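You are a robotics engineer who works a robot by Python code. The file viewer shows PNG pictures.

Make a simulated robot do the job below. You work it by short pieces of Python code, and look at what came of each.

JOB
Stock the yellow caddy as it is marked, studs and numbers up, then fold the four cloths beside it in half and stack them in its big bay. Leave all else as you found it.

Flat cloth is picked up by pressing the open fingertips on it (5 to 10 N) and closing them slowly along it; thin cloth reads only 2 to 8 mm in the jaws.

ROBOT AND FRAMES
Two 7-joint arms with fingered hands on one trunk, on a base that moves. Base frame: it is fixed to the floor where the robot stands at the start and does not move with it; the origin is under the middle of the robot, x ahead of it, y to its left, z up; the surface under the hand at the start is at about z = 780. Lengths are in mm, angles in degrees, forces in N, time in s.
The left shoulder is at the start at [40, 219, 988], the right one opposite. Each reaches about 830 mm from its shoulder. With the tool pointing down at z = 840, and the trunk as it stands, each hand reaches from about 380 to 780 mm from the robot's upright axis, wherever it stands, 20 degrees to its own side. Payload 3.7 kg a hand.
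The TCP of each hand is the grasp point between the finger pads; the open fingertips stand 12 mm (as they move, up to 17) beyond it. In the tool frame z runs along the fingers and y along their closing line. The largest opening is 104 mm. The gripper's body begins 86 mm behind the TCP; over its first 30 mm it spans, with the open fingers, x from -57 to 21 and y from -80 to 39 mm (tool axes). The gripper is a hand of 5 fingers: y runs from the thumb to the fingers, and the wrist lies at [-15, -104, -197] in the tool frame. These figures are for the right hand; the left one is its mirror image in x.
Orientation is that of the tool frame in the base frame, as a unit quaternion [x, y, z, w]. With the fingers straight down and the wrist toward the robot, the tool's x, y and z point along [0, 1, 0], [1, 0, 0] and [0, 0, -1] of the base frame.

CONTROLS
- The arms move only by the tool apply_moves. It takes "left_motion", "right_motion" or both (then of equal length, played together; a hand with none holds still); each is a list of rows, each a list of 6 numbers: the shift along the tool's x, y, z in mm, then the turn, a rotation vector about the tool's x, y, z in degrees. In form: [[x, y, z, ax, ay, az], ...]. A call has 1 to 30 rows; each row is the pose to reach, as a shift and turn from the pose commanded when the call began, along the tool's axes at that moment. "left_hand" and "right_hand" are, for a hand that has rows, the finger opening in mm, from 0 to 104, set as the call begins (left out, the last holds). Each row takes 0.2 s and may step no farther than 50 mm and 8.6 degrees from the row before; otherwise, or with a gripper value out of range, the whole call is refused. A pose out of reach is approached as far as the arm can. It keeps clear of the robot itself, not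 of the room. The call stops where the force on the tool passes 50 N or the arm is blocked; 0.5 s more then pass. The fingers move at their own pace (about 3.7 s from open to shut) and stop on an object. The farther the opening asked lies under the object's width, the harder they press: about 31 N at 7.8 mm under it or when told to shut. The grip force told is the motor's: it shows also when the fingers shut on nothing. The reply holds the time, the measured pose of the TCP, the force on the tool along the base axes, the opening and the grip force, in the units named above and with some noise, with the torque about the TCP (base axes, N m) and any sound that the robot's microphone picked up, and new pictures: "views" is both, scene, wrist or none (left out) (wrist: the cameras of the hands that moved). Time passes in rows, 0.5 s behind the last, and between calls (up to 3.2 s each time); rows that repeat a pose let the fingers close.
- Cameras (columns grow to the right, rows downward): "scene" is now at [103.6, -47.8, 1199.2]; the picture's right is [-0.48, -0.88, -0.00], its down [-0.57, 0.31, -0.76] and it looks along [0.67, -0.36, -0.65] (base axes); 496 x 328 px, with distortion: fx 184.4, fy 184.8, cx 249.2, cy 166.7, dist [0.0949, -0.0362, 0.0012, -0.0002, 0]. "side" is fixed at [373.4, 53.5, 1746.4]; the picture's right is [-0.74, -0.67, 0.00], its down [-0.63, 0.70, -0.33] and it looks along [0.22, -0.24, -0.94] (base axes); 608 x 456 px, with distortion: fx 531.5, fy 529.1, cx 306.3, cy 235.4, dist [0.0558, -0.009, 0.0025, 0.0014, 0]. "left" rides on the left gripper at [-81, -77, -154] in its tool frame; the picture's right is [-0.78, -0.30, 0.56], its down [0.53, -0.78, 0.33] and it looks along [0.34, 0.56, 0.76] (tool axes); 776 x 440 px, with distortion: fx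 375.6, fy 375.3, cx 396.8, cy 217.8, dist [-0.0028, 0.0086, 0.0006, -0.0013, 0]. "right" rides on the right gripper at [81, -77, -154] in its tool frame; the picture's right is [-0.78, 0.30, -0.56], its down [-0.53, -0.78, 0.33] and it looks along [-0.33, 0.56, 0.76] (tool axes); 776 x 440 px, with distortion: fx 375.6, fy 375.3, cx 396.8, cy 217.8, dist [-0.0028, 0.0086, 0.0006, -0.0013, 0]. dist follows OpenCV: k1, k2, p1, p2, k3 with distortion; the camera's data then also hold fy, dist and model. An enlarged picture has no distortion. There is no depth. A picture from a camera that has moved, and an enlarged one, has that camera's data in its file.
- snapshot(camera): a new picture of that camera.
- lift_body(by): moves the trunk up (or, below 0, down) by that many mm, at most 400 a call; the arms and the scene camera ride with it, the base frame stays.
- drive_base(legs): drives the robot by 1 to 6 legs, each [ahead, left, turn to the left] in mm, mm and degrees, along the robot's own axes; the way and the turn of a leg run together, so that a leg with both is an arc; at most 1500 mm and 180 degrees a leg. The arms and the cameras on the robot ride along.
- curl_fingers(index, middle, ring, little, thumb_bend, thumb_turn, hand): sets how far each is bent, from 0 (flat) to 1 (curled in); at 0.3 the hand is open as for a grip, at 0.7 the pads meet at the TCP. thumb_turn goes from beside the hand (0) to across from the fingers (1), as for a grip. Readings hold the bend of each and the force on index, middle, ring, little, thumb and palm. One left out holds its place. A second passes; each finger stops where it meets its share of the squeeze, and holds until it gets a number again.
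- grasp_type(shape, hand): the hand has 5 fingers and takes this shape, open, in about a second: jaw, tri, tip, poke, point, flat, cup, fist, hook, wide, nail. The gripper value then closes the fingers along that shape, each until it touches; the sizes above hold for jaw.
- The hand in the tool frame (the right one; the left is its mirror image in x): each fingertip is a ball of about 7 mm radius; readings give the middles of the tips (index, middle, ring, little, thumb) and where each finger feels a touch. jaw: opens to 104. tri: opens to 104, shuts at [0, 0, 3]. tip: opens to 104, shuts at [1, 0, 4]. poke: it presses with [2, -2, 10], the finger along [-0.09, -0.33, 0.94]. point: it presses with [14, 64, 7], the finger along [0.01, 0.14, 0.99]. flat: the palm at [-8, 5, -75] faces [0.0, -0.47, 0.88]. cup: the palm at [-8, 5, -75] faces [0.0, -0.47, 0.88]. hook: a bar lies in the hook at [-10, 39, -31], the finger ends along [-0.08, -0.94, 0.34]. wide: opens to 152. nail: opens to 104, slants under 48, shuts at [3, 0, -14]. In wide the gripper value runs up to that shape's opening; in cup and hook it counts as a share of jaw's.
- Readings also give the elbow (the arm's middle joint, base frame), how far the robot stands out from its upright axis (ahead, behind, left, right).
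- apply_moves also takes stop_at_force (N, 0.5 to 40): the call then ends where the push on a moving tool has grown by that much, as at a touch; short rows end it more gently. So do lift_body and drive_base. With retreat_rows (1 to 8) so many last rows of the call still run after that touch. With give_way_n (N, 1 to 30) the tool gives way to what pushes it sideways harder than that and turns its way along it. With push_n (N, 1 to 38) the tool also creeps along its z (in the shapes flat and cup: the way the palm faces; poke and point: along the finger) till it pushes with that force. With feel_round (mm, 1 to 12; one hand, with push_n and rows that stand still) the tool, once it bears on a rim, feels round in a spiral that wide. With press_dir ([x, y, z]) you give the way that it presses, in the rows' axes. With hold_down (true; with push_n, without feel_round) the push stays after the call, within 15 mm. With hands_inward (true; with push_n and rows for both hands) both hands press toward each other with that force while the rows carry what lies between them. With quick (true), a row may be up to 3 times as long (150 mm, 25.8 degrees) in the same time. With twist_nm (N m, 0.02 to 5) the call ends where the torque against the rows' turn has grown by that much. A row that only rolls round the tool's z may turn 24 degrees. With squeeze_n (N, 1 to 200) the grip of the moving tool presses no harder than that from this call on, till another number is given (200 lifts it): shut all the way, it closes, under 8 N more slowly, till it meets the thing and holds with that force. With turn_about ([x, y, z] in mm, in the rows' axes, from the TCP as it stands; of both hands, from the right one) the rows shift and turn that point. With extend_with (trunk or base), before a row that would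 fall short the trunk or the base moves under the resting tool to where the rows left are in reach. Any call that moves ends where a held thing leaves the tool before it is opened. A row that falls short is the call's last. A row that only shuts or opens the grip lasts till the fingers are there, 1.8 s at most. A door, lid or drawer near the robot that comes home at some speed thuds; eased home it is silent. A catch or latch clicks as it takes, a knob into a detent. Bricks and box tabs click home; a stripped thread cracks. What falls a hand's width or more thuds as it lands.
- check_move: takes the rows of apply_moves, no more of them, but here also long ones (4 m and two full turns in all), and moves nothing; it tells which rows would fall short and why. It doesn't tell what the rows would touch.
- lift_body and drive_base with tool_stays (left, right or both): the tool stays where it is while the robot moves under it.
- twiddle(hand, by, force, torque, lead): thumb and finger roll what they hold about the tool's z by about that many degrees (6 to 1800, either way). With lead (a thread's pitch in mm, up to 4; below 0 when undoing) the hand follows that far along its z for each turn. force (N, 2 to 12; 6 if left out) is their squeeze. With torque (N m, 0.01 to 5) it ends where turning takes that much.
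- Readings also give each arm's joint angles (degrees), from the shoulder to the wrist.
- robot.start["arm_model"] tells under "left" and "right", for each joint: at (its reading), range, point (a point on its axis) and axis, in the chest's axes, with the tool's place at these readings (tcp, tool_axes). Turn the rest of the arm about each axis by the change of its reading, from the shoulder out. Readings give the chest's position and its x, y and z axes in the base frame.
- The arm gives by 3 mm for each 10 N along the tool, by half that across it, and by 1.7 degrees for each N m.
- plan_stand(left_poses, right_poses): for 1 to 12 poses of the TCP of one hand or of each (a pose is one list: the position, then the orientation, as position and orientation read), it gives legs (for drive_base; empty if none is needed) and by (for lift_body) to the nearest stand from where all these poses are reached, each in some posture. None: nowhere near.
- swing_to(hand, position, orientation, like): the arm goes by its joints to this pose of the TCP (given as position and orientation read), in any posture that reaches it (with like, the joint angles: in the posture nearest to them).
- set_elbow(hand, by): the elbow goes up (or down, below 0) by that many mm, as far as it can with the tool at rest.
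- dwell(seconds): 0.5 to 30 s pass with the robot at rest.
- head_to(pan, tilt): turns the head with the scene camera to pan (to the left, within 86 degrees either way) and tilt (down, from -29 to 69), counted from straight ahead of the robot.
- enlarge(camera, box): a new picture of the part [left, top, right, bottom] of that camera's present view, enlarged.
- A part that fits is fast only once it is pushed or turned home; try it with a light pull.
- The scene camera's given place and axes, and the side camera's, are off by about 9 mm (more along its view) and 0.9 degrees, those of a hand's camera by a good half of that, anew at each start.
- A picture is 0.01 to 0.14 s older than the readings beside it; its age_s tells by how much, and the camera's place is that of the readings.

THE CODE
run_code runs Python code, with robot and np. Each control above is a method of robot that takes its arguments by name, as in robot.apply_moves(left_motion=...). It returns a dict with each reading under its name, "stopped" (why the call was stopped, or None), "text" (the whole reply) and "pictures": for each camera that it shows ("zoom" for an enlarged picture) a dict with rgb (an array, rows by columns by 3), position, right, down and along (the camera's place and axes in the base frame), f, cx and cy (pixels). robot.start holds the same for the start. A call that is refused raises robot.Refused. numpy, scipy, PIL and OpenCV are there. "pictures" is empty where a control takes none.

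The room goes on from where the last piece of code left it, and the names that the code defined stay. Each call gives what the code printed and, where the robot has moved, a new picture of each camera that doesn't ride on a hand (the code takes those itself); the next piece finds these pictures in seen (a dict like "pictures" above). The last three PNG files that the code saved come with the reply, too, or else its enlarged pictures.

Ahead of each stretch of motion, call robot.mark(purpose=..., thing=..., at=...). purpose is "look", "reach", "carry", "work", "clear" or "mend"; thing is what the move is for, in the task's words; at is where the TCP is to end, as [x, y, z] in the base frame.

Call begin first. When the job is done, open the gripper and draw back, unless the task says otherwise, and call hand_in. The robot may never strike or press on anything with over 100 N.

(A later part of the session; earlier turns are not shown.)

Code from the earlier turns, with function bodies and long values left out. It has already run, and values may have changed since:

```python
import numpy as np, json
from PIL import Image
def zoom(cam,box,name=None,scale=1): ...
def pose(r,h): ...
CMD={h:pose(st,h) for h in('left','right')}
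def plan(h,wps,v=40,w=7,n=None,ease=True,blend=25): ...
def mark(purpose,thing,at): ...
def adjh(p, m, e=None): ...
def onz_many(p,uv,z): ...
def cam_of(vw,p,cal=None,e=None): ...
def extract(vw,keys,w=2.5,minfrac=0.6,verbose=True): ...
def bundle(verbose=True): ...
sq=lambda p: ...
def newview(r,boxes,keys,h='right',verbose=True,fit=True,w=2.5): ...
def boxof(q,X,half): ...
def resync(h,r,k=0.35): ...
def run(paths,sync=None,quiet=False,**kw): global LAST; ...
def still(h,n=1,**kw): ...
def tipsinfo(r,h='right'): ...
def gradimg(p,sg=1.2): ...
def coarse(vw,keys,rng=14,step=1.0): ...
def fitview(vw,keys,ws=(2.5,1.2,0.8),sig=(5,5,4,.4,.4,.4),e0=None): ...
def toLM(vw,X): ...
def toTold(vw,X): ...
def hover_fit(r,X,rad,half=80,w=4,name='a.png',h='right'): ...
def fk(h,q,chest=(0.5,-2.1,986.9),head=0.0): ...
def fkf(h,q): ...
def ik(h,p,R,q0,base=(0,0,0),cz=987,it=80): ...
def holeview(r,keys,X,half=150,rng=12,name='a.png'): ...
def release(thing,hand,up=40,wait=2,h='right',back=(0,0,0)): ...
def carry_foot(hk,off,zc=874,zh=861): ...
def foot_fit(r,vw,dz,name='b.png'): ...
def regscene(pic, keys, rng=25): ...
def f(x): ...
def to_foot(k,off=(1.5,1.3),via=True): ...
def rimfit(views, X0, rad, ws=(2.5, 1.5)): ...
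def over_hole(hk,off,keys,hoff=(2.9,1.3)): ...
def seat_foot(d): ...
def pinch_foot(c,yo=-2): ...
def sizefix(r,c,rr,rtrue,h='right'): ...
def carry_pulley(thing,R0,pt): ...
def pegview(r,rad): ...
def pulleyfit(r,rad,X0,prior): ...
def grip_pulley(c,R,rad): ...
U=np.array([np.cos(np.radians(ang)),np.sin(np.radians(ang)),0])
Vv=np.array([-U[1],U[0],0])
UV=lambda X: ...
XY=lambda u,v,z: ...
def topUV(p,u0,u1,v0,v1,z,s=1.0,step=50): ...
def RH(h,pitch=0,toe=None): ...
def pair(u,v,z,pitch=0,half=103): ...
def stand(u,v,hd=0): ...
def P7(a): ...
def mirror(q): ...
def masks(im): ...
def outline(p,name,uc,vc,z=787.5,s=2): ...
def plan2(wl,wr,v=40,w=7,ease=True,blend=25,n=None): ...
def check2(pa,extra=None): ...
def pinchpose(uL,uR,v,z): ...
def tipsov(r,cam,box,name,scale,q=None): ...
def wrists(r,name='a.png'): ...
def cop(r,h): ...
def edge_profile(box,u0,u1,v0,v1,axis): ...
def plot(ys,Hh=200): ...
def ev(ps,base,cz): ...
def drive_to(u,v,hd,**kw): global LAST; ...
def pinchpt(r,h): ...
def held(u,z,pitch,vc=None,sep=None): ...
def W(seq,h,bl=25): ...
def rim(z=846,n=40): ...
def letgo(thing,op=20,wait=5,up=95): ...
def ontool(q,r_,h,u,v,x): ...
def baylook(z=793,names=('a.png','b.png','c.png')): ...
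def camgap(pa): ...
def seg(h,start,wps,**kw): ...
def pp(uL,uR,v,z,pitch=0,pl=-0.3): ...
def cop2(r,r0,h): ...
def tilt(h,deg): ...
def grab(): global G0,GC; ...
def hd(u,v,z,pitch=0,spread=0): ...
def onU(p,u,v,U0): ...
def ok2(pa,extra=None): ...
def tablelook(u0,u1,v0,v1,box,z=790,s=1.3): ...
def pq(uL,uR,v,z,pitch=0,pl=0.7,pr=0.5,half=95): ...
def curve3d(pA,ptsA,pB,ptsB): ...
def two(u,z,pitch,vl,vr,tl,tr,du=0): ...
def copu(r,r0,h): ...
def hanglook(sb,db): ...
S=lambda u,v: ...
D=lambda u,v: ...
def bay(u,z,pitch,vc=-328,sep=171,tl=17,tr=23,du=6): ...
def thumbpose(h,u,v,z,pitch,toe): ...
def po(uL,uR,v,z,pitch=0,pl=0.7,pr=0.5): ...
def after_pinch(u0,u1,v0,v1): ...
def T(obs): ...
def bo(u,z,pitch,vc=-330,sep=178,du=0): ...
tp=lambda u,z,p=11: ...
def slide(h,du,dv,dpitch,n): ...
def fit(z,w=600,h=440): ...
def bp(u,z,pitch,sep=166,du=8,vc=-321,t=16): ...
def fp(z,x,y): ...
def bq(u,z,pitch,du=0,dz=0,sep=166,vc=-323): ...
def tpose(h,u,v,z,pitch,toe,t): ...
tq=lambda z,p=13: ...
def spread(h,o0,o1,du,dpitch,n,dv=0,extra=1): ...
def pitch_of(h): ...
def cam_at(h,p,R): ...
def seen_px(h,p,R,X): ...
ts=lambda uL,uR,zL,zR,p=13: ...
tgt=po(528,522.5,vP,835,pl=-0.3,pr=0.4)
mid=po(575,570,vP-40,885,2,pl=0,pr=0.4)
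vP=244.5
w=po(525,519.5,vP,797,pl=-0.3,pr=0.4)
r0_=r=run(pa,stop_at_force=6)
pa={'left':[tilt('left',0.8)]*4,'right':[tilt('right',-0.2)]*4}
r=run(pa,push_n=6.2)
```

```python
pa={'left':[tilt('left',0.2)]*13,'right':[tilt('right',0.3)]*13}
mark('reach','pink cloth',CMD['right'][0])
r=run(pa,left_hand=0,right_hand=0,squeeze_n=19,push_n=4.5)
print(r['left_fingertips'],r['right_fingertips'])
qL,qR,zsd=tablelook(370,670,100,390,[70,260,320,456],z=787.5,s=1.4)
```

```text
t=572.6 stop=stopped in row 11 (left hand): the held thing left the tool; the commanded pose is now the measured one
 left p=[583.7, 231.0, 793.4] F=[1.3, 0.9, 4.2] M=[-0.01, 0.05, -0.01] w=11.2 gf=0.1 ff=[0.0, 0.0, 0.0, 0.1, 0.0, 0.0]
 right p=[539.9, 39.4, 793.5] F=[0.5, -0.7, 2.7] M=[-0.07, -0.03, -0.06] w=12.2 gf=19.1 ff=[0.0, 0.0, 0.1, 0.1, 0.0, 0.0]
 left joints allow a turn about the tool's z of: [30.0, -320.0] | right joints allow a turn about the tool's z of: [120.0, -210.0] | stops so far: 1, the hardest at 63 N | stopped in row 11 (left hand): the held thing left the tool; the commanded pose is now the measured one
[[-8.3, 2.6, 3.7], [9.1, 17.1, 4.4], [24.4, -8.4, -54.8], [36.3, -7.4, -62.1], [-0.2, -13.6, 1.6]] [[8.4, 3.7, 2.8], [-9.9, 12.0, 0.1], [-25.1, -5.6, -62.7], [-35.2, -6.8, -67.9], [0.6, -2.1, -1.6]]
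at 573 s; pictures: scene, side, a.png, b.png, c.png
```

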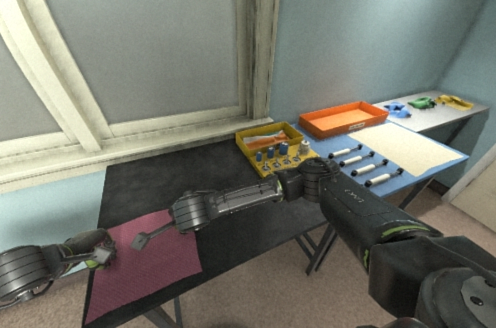

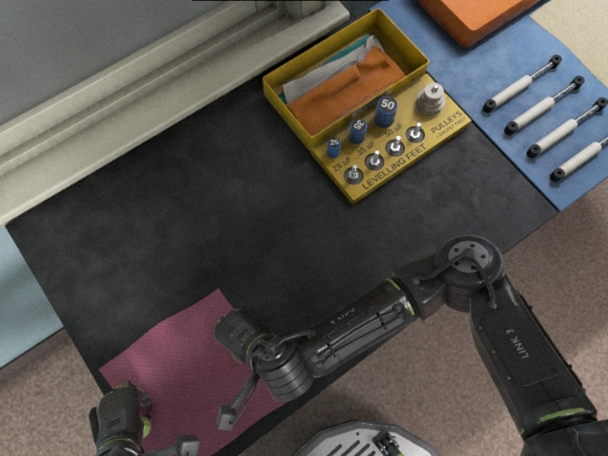

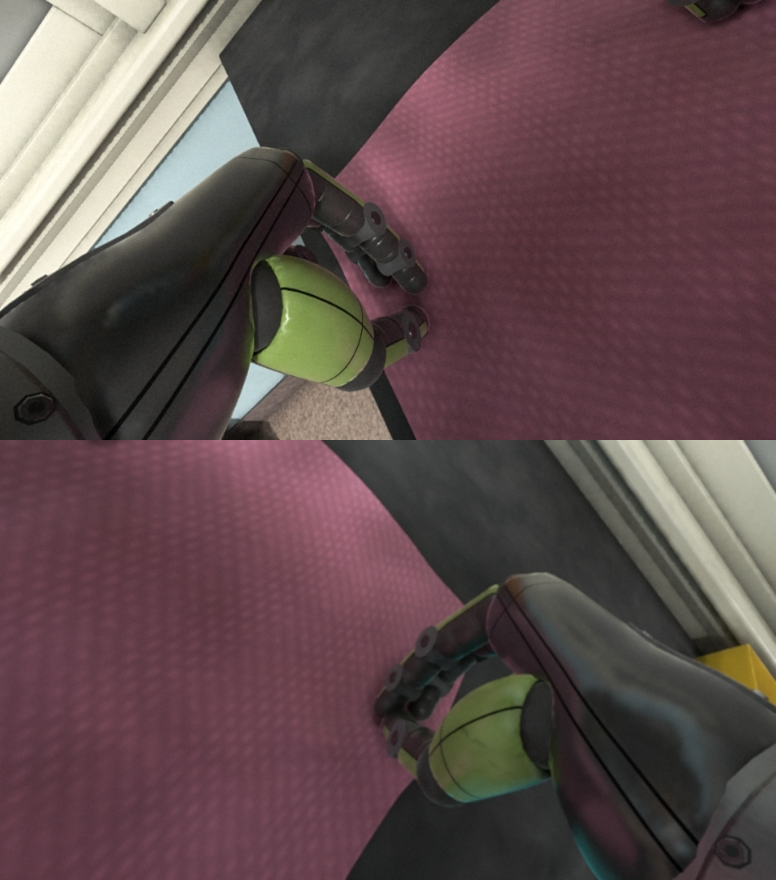

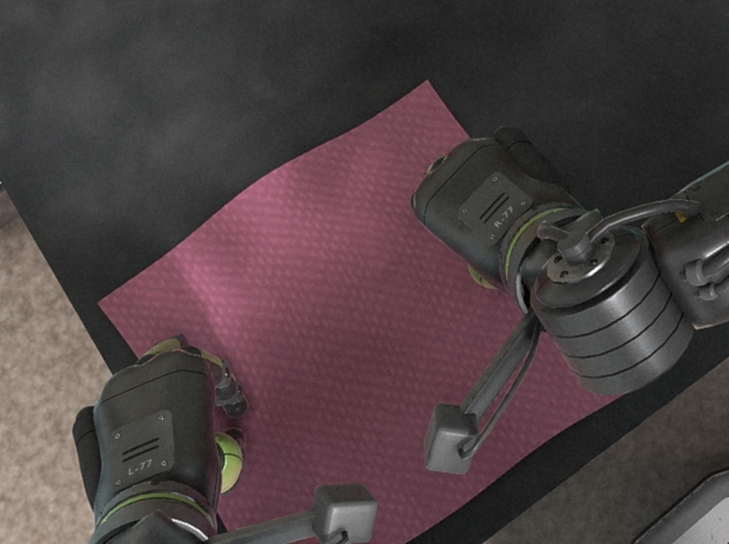

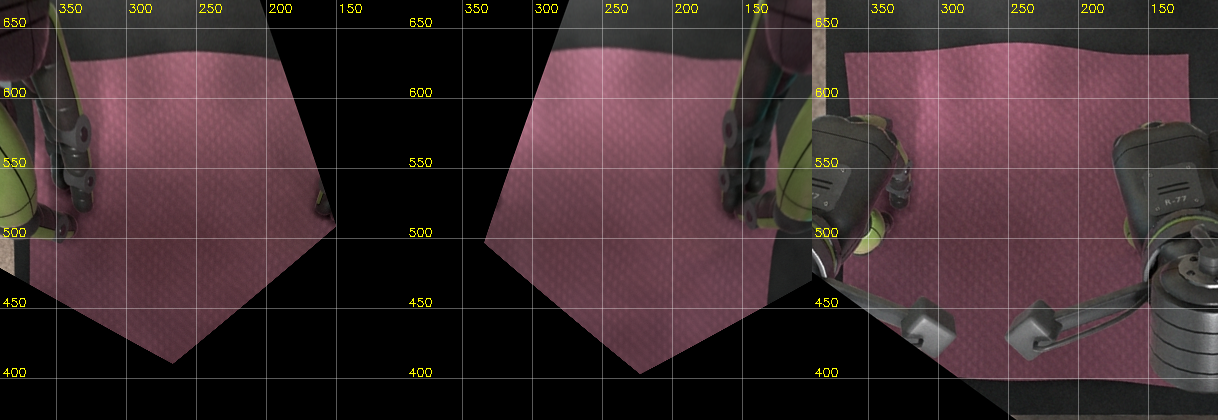

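```python
zc=zoom('left',[320,230,520,420]); ze=zoom('right',[290,220,490,420]); za=zoom('scene',[75,215,135,285]); zb=zoom('scene',[160,195,220,255])
Image.fromarray(np.vstack([np.hstack([fit(zc),fit(ze)]),np.hstack([fit(za),fit(zb)])])).save('a.png')
Image.fromarray(topUV(zsd,350,690,90,400,787.5,2.6)).save('b.png'); print(r['text'])
```

```text
time: 572.6
left_position: [583.7, 231.0, 793.4]
left_orientation: [0.839, 0.544, 0.004, 0.006]
left_ft_force: [1.3, 0.9, 4.2]
left_mean force: [1.14, -0.18, 4.34]
left_moment: [-0.01, 0.05, -0.01]
left_grip_width: 11.2
left_grip_force: 0.1
left_shape: tri
left_bend: [0.71, 0.63, 0.95, 0.96, 0.64, 1.0]
left_finger forces: [0.0, 0.0, 0.0, 0.1, 0.0, 0.0]
left_fingertips: [[-8.3, 2.6, 3.7], [9.1, 17.1, 4.4], [24.4, -8.4, -54.8], [36.3, -7.4, -62.1], [-0.2, -13.6, 1.6]]
left_joint angles: [85.4, 50.5, -109.0, 112.4, -139.0, 49.9, -111.8]
left_elbow: [392.0, 544.9, 1093.1]
right_position: [539.9, 39.4, 793.5]
right_orientation: [0.707, 0.708, 0.0, 0.004]
right_ft_force: [0.5, -0.7, 2.7]
right_mean force: [0.25, 0.33, 4.15]
right_moment: [-0.07, -0.03, -0.06]
right_grip_width: 12.2
right_grip_force: 19.1
right_shape: tri
right_bend: [0.71, 0.7, 1.0, 1.0, 0.66, 1.0]
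right_finger forces: [0.0, 0.0, 0.1, 0.1, 0.0, 0.0]
right_fingertips: [[8.4, 3.7, 2.8], [-9.9, 12.0, 0.1], [-25.1, -5.6, -62.7], [-35.2, -6.8, -67.9], [0.6, -2.1, -1.6]]
right_joint angles: [68.8, 26.4, -89.1, 107.8, 32.8, -78.0, 77.5]
right_elbow: [329.0, -248.9, 1010.0]
left joints allow a turn about the tool's z of: [30.0, -320.0]
right joints allow a turn about the tool's z of: [120.0, -210.0]
trunk travel left (down, up): [-353.0, 118.0]
robot x, y, heading: [69.9, 133.4, -8.5]
stands out: [550.0, 370.0, 520.0, 400.0]
chest position: [73.1, 136.8, 1115.7]
chest axes: [[0.9885, -0.1513, -0.0014], [0.1513, 0.9885, -0.0007], [0.0015, 0.0004, 1.0]]
head pan, tilt: [-28.6, 40.5]
stops so far: 1, the hardest at 63 N
stopped in row 11 (left hand): the held thing left the tool; the commanded pose is now the measured one
at 573 s; pictures: a.png, b.png
```

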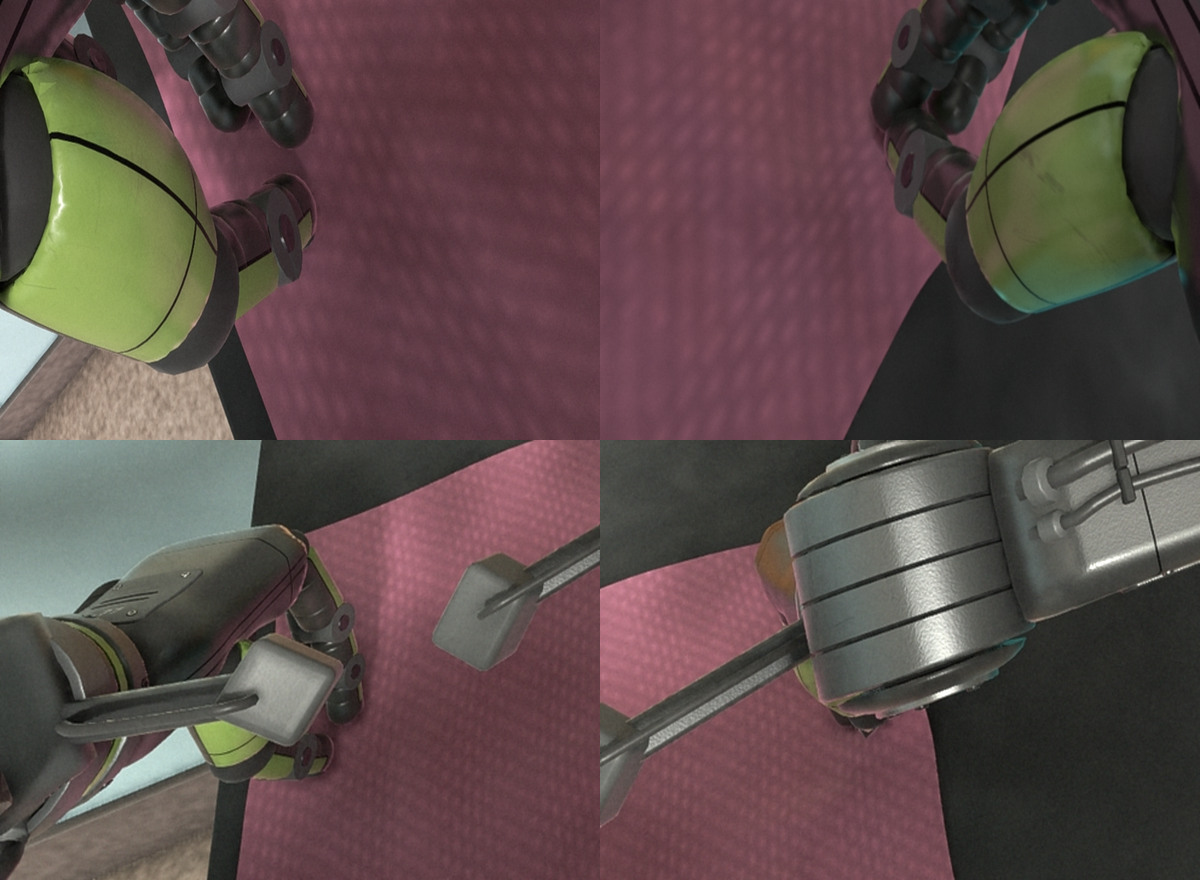

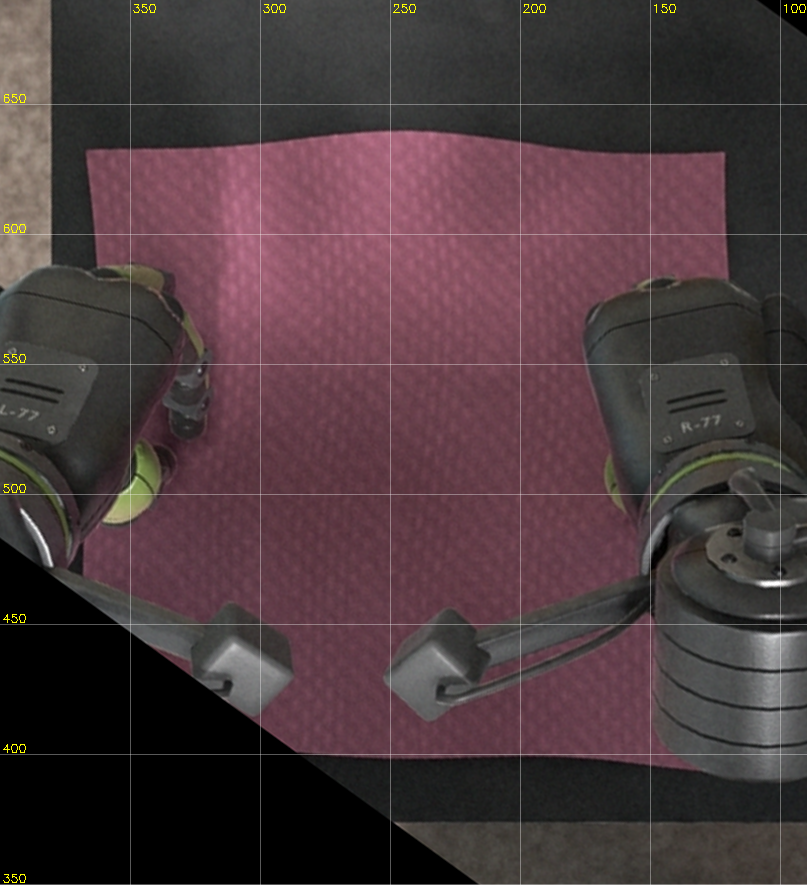

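```python
up=po(525,521.5,vP,808,pl=0.7,pr=0.45)
pa={h:plan(h,[up[h]],n=2,ease=False) for h in up}
mark('mend','pink cloth: pinch again',po(525,521.5,vP,794)['right'][0])
r=run(pa)
dn=po(525,521.5,vP,797,pl=0.7,pr=0.45)
pa={h:[up[h]]*9+seg(h,up[h],[dn[h]],n=3,ease=False) for h in up}
r0_=r=run(pa,left_hand=70,right_hand=70)
pa={h:[(CMD[h][0]-[0,0,min(3,1.5*(i+1))],CMD[h][1]) for i in range(7)] for h in CMD}
r=run(pa,push_n=9)
for h in CMD: cop2(r,r0_,h)
qL,qR,zsd=tablelook(370,670,100,390,[70,260,320,456],z=787.5,s=1.4)
```

```text
t=573.4 stop=stopped in row 2 (right hand): the held thing left the tool; the commanded pose is now the measured one
 left p=[584.1, 231.2, 804.7] F=[0.1, 0.2, -0.1] M=[-0.04, 0.01, -0.01] w=0.0 gf=8.3 ff=[0.0, 0.0, 0.0, 0.1, 0.0, 0.1]
 right p=[542.1, 39.4, 805.5] F=[-0.3, 0.1, 0.4] M=[-0.01, -0.02, -0.02] w=0.0 gf=0.1 ff=[0.0, 0.0, 0.0, 0.0, 0.0, 0.0]
 left joints allow a turn about the tool's z of: [30.0, -320.0] | right joints allow a turn about the tool's z of: [120.0, -210.0] | stops so far: 1, the hardest at 63 N | stopped in row 2 (right hand): the held thing left the tool; the commanded pose is now the measured one
t=576.4 stop=None
 left p=[583.8, 230.8, 796.5] F=[0.1, 0.1, -0.1] M=[-0.02, 0.0, 0.0] w=68.6 gf=0.0 ff=[0.0, 0.1, 0.1, 0.1, 0.1, 0.0]
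 right p=[542.2, 40.3, 796.7] F=[-0.4, -0.1, 0.5] M=[0.01, -0.02, 0.0] w=68.3 gf=0.1 ff=[0.0, 0.0, 0.0, 0.0, 0.0, 0.0]
 left joints allow a turn about the tool's z of: [30.0, -320.0] | right joints allow a turn about the tool's z of: [120.0, -210.0] | stops so far: 1, the hardest at 63 N
t=578.3 stop=None
 left p=[584.2, 230.1, 793.8] F=[-0.5, 0.8, 10.1] M=[0.12, 0.17, 0.03] w=71.3 gf=0.1 ff=[0.0, 0.0, 0.0, 0.0, 0.1, 0.0]
 right p=[540.7, 40.3, 794.8] F=[-3.0, -0.3, 8.6] M=[-0.03, 0.2, -0.04] w=60.7 gf=4.0 ff=[0.0, 0.0, 0.0, 0.0, 0.1, 0.0]
 left joints allow a turn about the tool's z of: [30.0, -320.0] | right joints allow a turn about the tool's z of: [120.0, -210.0] | stops so far: 1, the hardest at 63 N
left F [-0.7  0.6 10.2] cop u,v [-18.   9.] tips [[562.7, 327.0, 789.8], [567.8, 345.5, 790.2], [481.9, 354.6, 789.4]]
right F [-2.5 -0.7  8.1] cop u,v [-22.  -9.] tips [[555.1, 165.9, 790.9], [555.5, 148.9, 791.8], [483.6, 142.1, 791.1]]
at 578 s; pictures: scene, side, a.png, b.png, c.png
```

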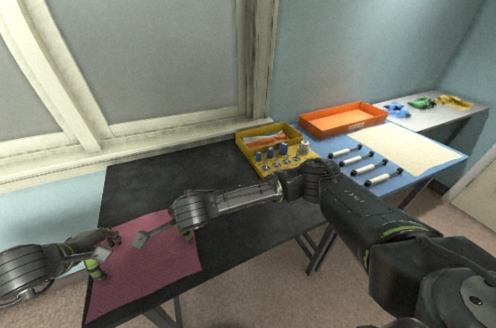

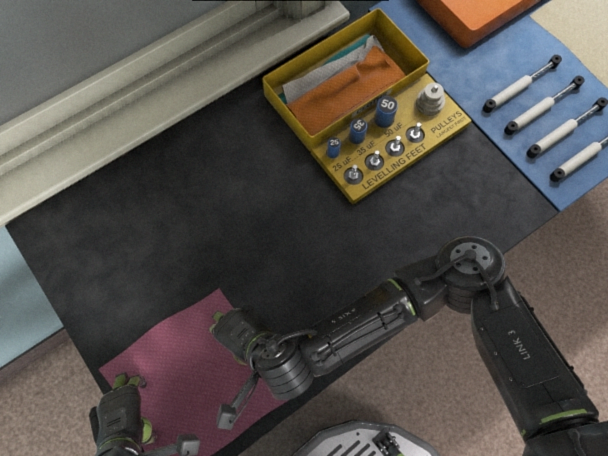

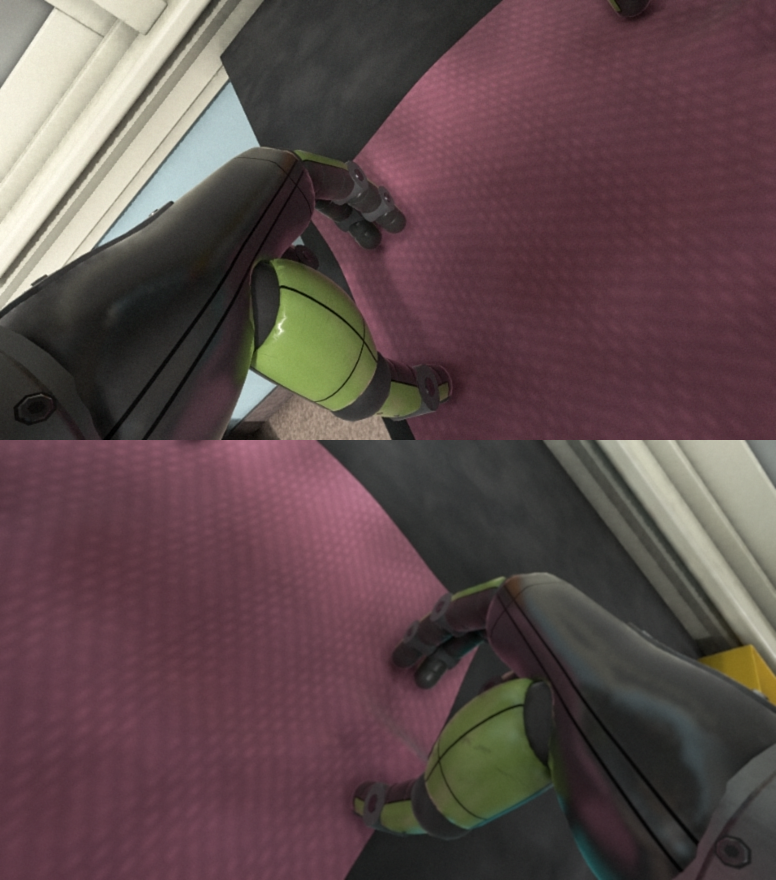

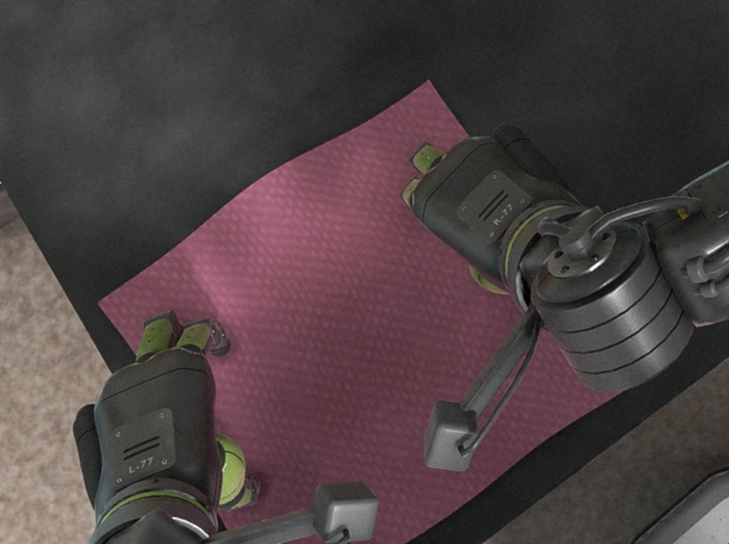

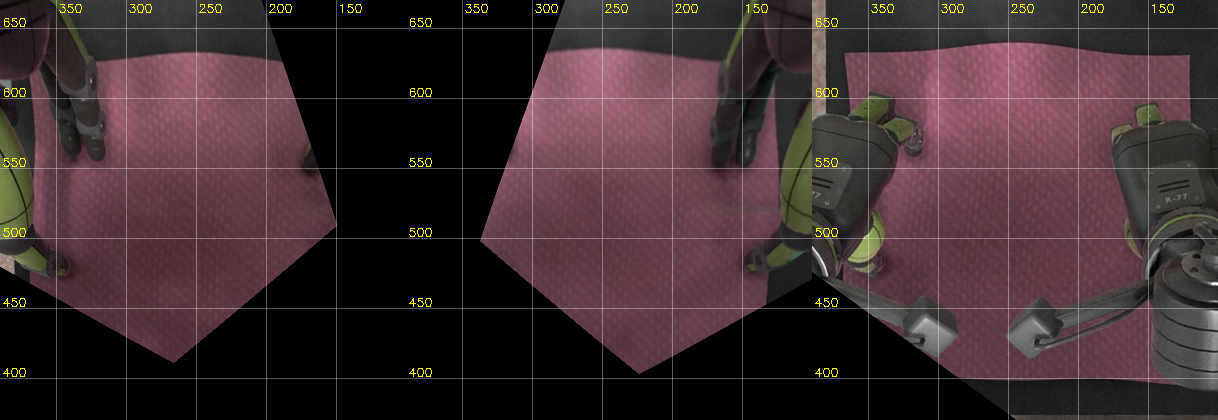

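```python
pa={'left':[tilt('left',-0.4)]*14,'right':[tilt('right',-0.2)]*14}
r=run(pa,left_hand=0,right_hand=0,squeeze_n=20,push_n=8)
print(r['left_fingertips'],r['right_fingertips'],r.get('left_mean force'),r.get('right_mean force'))
qL,qR,zsd=tablelook(370,670,100,390,[70,260,320,456],z=787.5,s=1.4)
```

```text
t=580.7 stop=stopped in row 10 (left hand): the held thing left the tool; the commanded pose is now the measured one
 left p=[585.2, 230.5, 794.0] F=[2.1, -0.7, 3.2] M=[-0.04, -0.02, -0.02] w=25.7 gf=0.0 ff=[0.0, 0.0, 0.0, 0.0, 0.0, 0.1]
 right p=[545.4, 40.1, 794.5] F=[-1.1, 0.8, 3.8] M=[-0.05, -0.05, -0.04] w=8.2 gf=20.1 ff=[0.0, 0.0, 0.0, 0.0, 0.1, 0.1]
 left joints allow a turn about the tool's z of: [30.0, -320.0] | right joints allow a turn about the tool's z of: [120.0, -210.0] | stops so far: 1, the hardest at 63 N | stopped in row 10 (left hand): the held thing left the tool; the commanded pose is now the measured one
[[-8.4, 12.6, 4.2], [9.2, 19.9, 3.9], [24.7, -7.3, -54.9], [36.3, -7.4, -62.1], [0.0, -25.7, 2.4]] [[8.2, 11.7, 2.6], [-8.6, 8.5, 3.4], [-25.2, -3.7, -65.7], [-37.9, -6.6, -70.1], [2.9, -2.5, -0.8]] [-0.25, -0.46, 8.27] [2.61, 0.4, 6.94]
at 581 s; pictures: scene, side, a.png, b.png, c.png
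```

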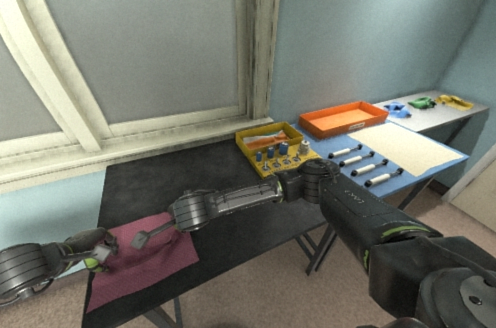

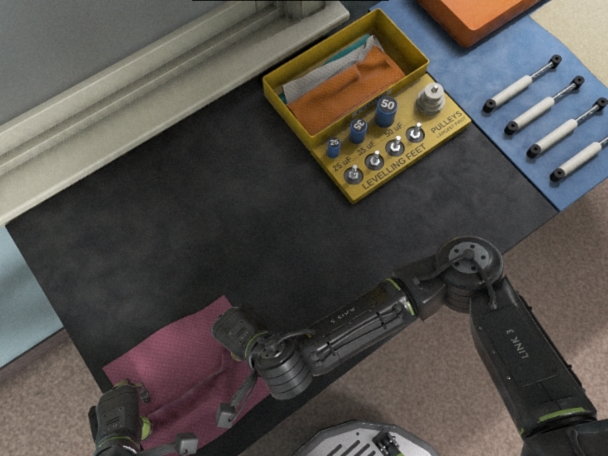

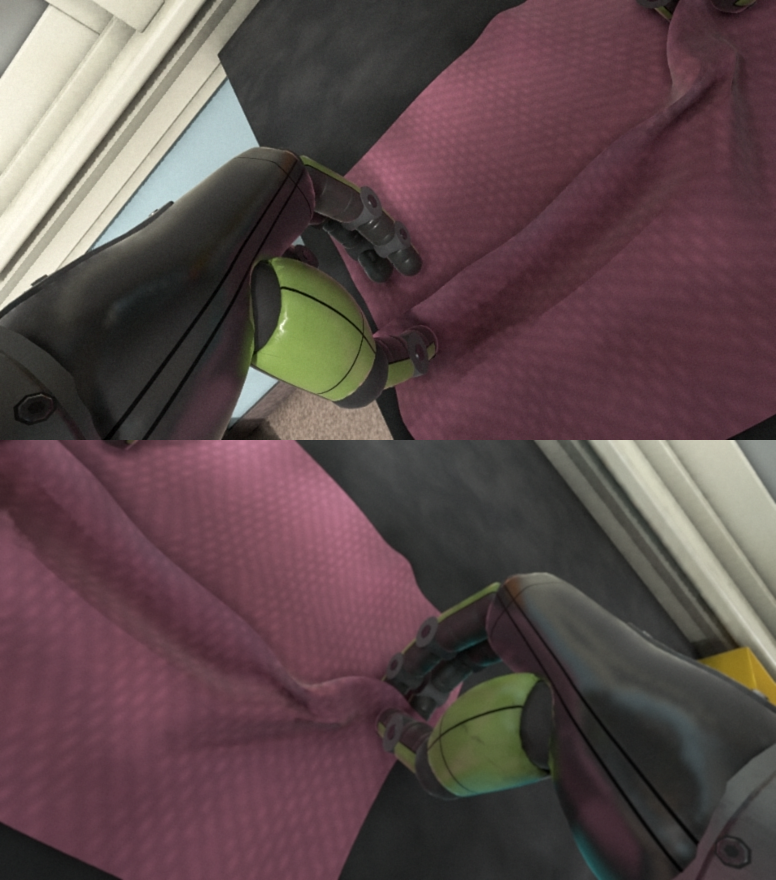

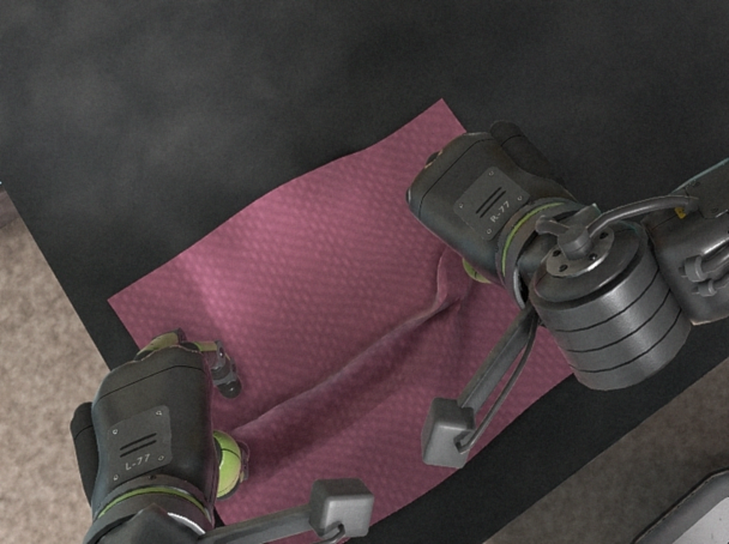

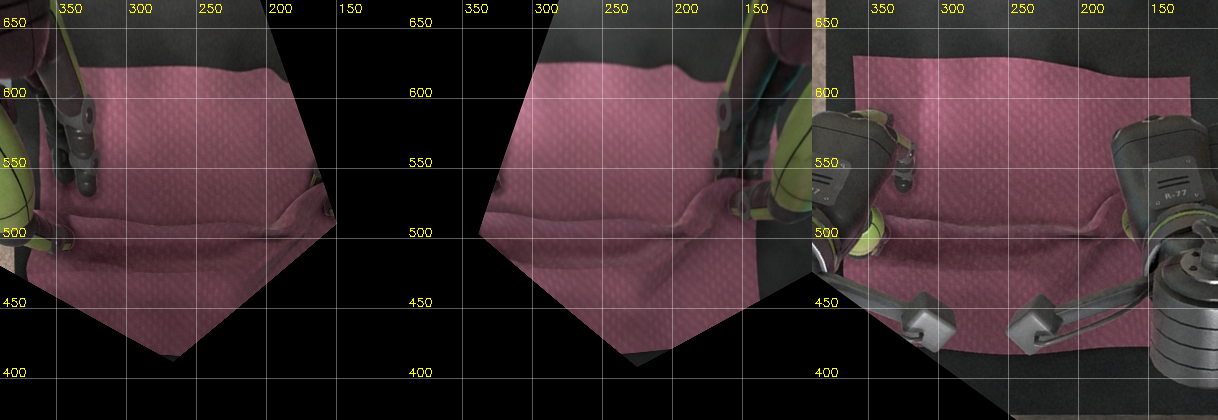

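```python
pa={'left':[tilt('left',-0.7)]*4}
r=run(pa,push_n=6.5)
cop2(r,r0_,'left'); print(r['left_fingertips'])
qL,qR,zsd=tablelook(370,670,100,390,[70,260,320,456],z=787.5,s=1.4)
```

```text
t=582.0 stop=None
 left p=[582.9, 231.2, 792.0] F=[-0.5, -0.2, 5.1] M=[-0.04, 0.09, -0.04] w=9.2 gf=19.9 ff=[0.6, 0.1, 0.0, 0.1, 0.0, 0.1]
 left joints allow a turn about the tool's z of: [30.0, -320.0] | stops so far: 1, the hardest at 63 N
left F [-0.5 -0.4  5.2] cop u,v [-15.  -6.] tips [[518.6, 339.0, 789.3], [527.8, 355.1, 792.2], [508.8, 348.5, 791.1]]
[[-7.9, -2.6, 2.8], [9.7, 3.0, -0.3], [24.9, -7.6, -58.5], [36.0, -7.5, -65.8], [-0.7, -14.2, 1.0]]
at 583 s; pictures: scene, side, a.png, b.png, c.png
```

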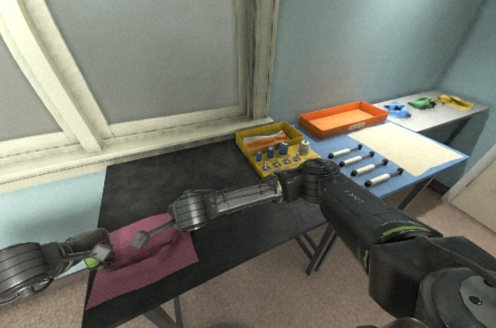

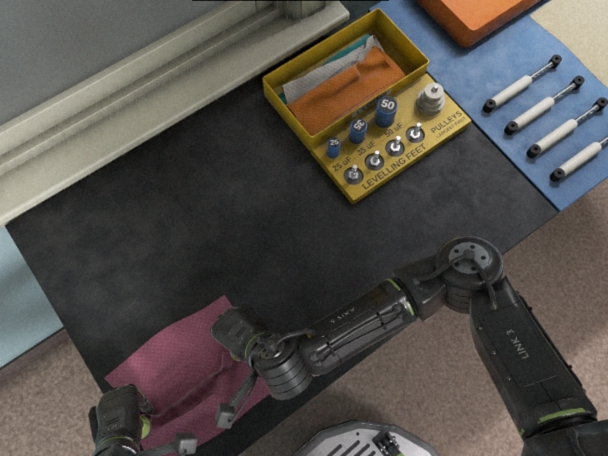

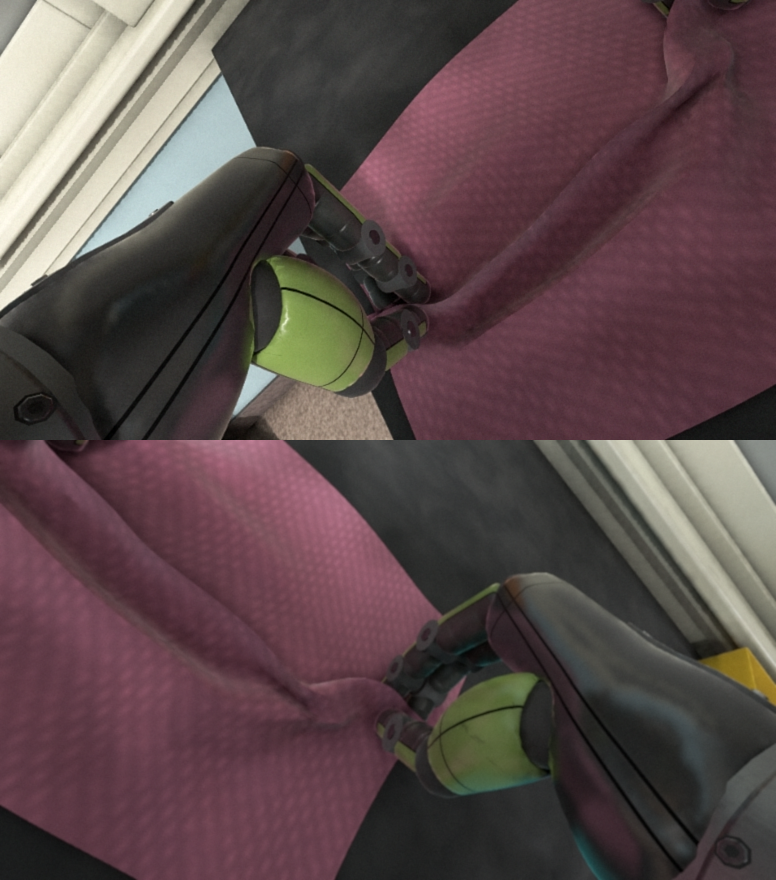

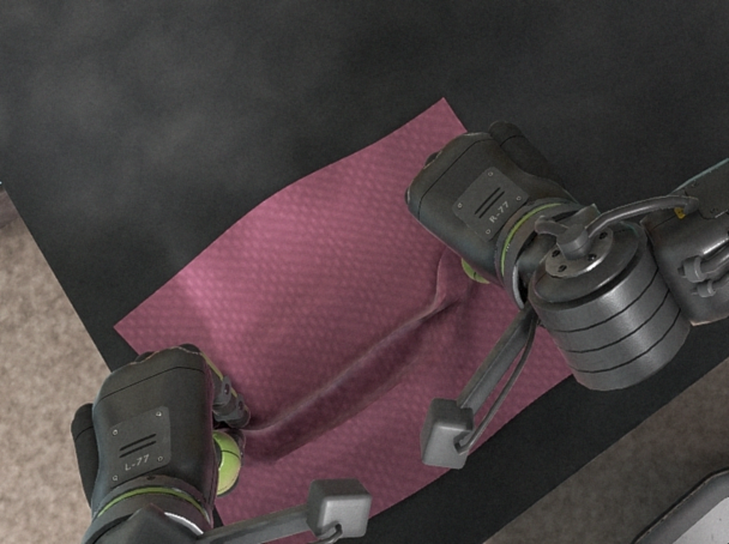

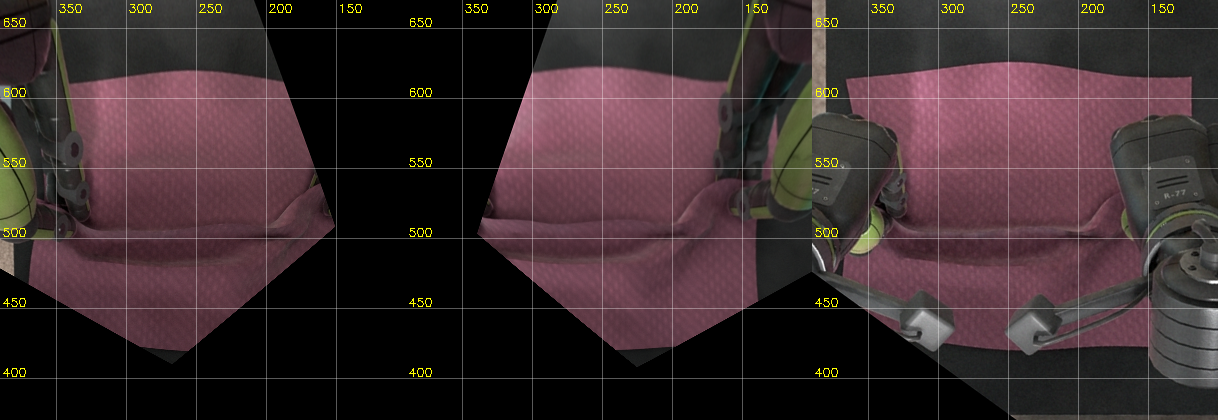

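```python
w={'left':(CMD['left'][0]+[0,0,47]-1.5*Vv+4*U,CMD['left'][1]),'right':(CMD['right'][0]+[0,0,45]+1.5*Vv,CMD['right'][1])}
pa={h:plan(h,[w[h]],n=6,ease=False) for h in w}
mark('work','fold the pink cloth by lifting its middle line',w['right'][0])
r=run(pa)
print(r['left_fingertips'],r['right_fingertips'])
qL,qR,zsd=tablelook(370,670,100,390,[70,260,320,456],z=787.5,s=1.4)
```

```text
t=585.0 stop=None
 left p=[586.8, 229.7, 836.8] F=[0.5, 0.2, 0.2] M=[-0.03, 0.07, -0.03] w=0.0 gf=20.3 ff=[0.1, 0.0, 0.0, 0.0, 0.0, 0.0]
 right p=[545.5, 41.9, 837.9] F=[-0.3, 0.6, 0.2] M=[-0.07, -0.02, -0.06] w=5.3 gf=20.0 ff=[0.0, 0.0, 0.1, 0.1, 0.0, 0.0]
 left joints allow a turn about the tool's z of: [30.0, -320.0] | right joints allow a turn about the tool's z of: [110.0, -210.0] | stops so far: 1, the hardest at 63 N
[[-10.9, -0.3, 3.5], [7.0, 1.9, 2.3], [25.7, -4.1, -66.6], [37.5, -5.9, -69.8], [-1.1, -11.5, 2.3]] [[8.2, 11.7, 4.3], [-9.1, 7.4, 3.6], [-25.2, -3.7, -65.7], [-37.9, -6.6, -70.1], [2.9, -3.5, -0.5]]
at 585 s; pictures: scene, side, a.png, b.png, c.png
```

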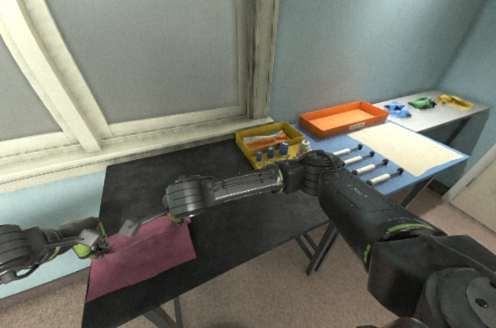

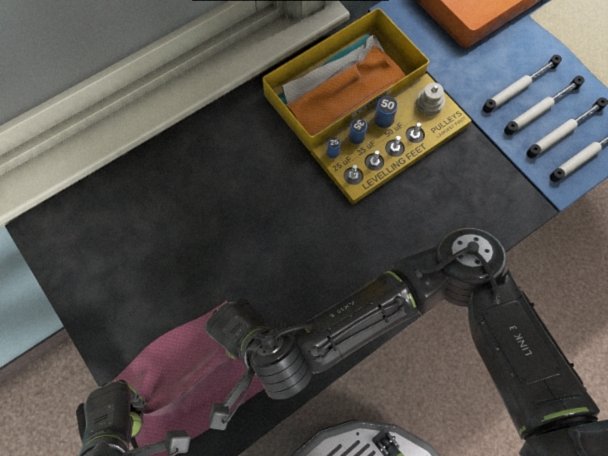

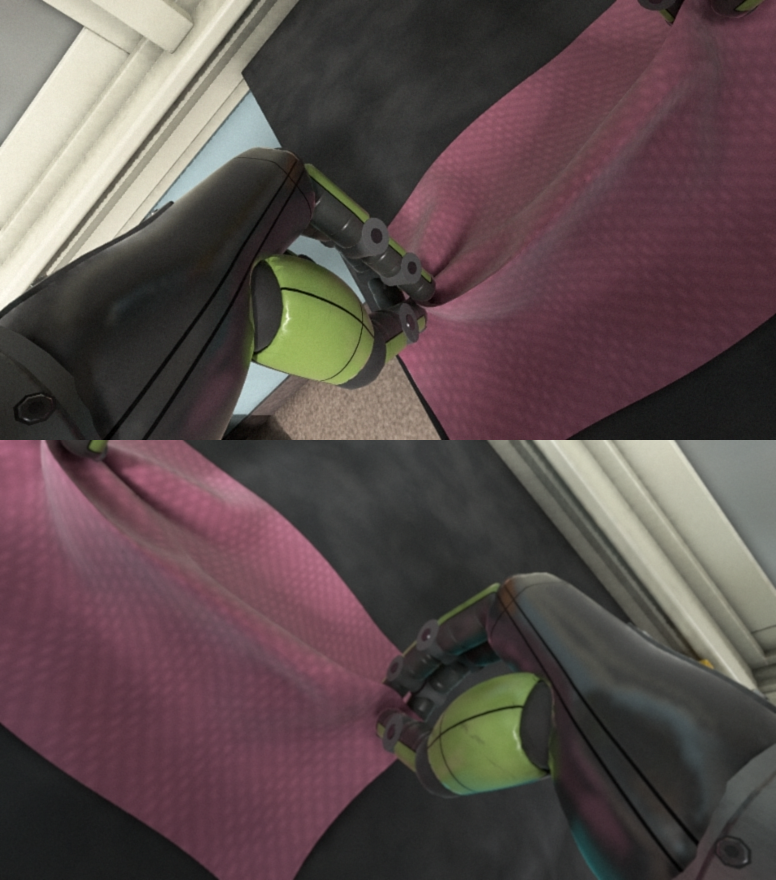

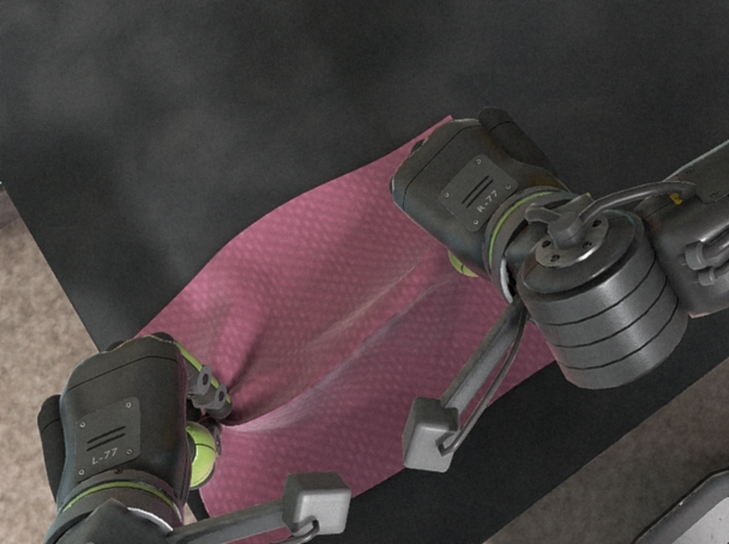

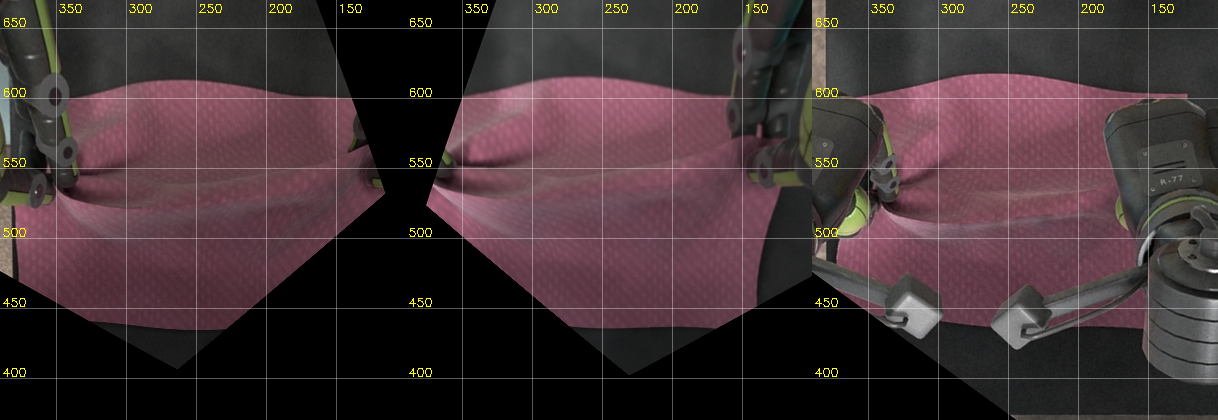

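```python
def pk(u,z,pitch,vc,sep=193,du=10,dz=0,t=12):
    w=two(u,z,pitch,vc+sep/2,vc-sep/2,t,t,du)
    return {'left':(w['left'][0]+[0,0,dz/2],w['left'][1]),'right':(w['right'][0]-[0,0,dz/2],w['right'][1])}
wp=[pk(526,925,1,244.5,sep=192,du=6),pk(575,1004,5,235)]
pa=plan2([w['left'] for w in wp],[w['right'] for w in wp],v=25,blend=30)
ok2(pa); camgap({h:pa[h][::3] for h in pa}); mark('work','fold the pink cloth by lifting its middle line',wp[-1]['right'][0])
r=run(pa)
qL,qR,z1,z2=hanglook([50,130,230,270],[20,220,300,456])
```

```text
[(62, 157, 160), (63, 158, 161), (64, 158, 163), (64, 158, 164)]
t=587.6 stop=None
 left p=[635.7, 209.7, 1003.6] F=[0.3, -1.0, 0.2] M=[0.0, 0.09, -0.01] w=0.0 gf=19.8 ff=[0.0, 0.0, 0.1, 0.0, 0.1, 0.0]
 right p=[588.1, 20.2, 1004.5] F=[0.1, 1.3, 0.7] M=[-0.05, 0.02, -0.04] w=5.3 gf=20.1 ff=[0.1, 0.0, 0.1, 0.0, 0.1, 0.1]
 left joints allow a turn about the tool's z of: [20.0, -170.0] | right joints allow a turn about the tool's z of: [140.0, -150.0] | stops so far: 1, the hardest at 63 N
at 589 s; pictures: scene, side, a.png, b.png, c.png
```

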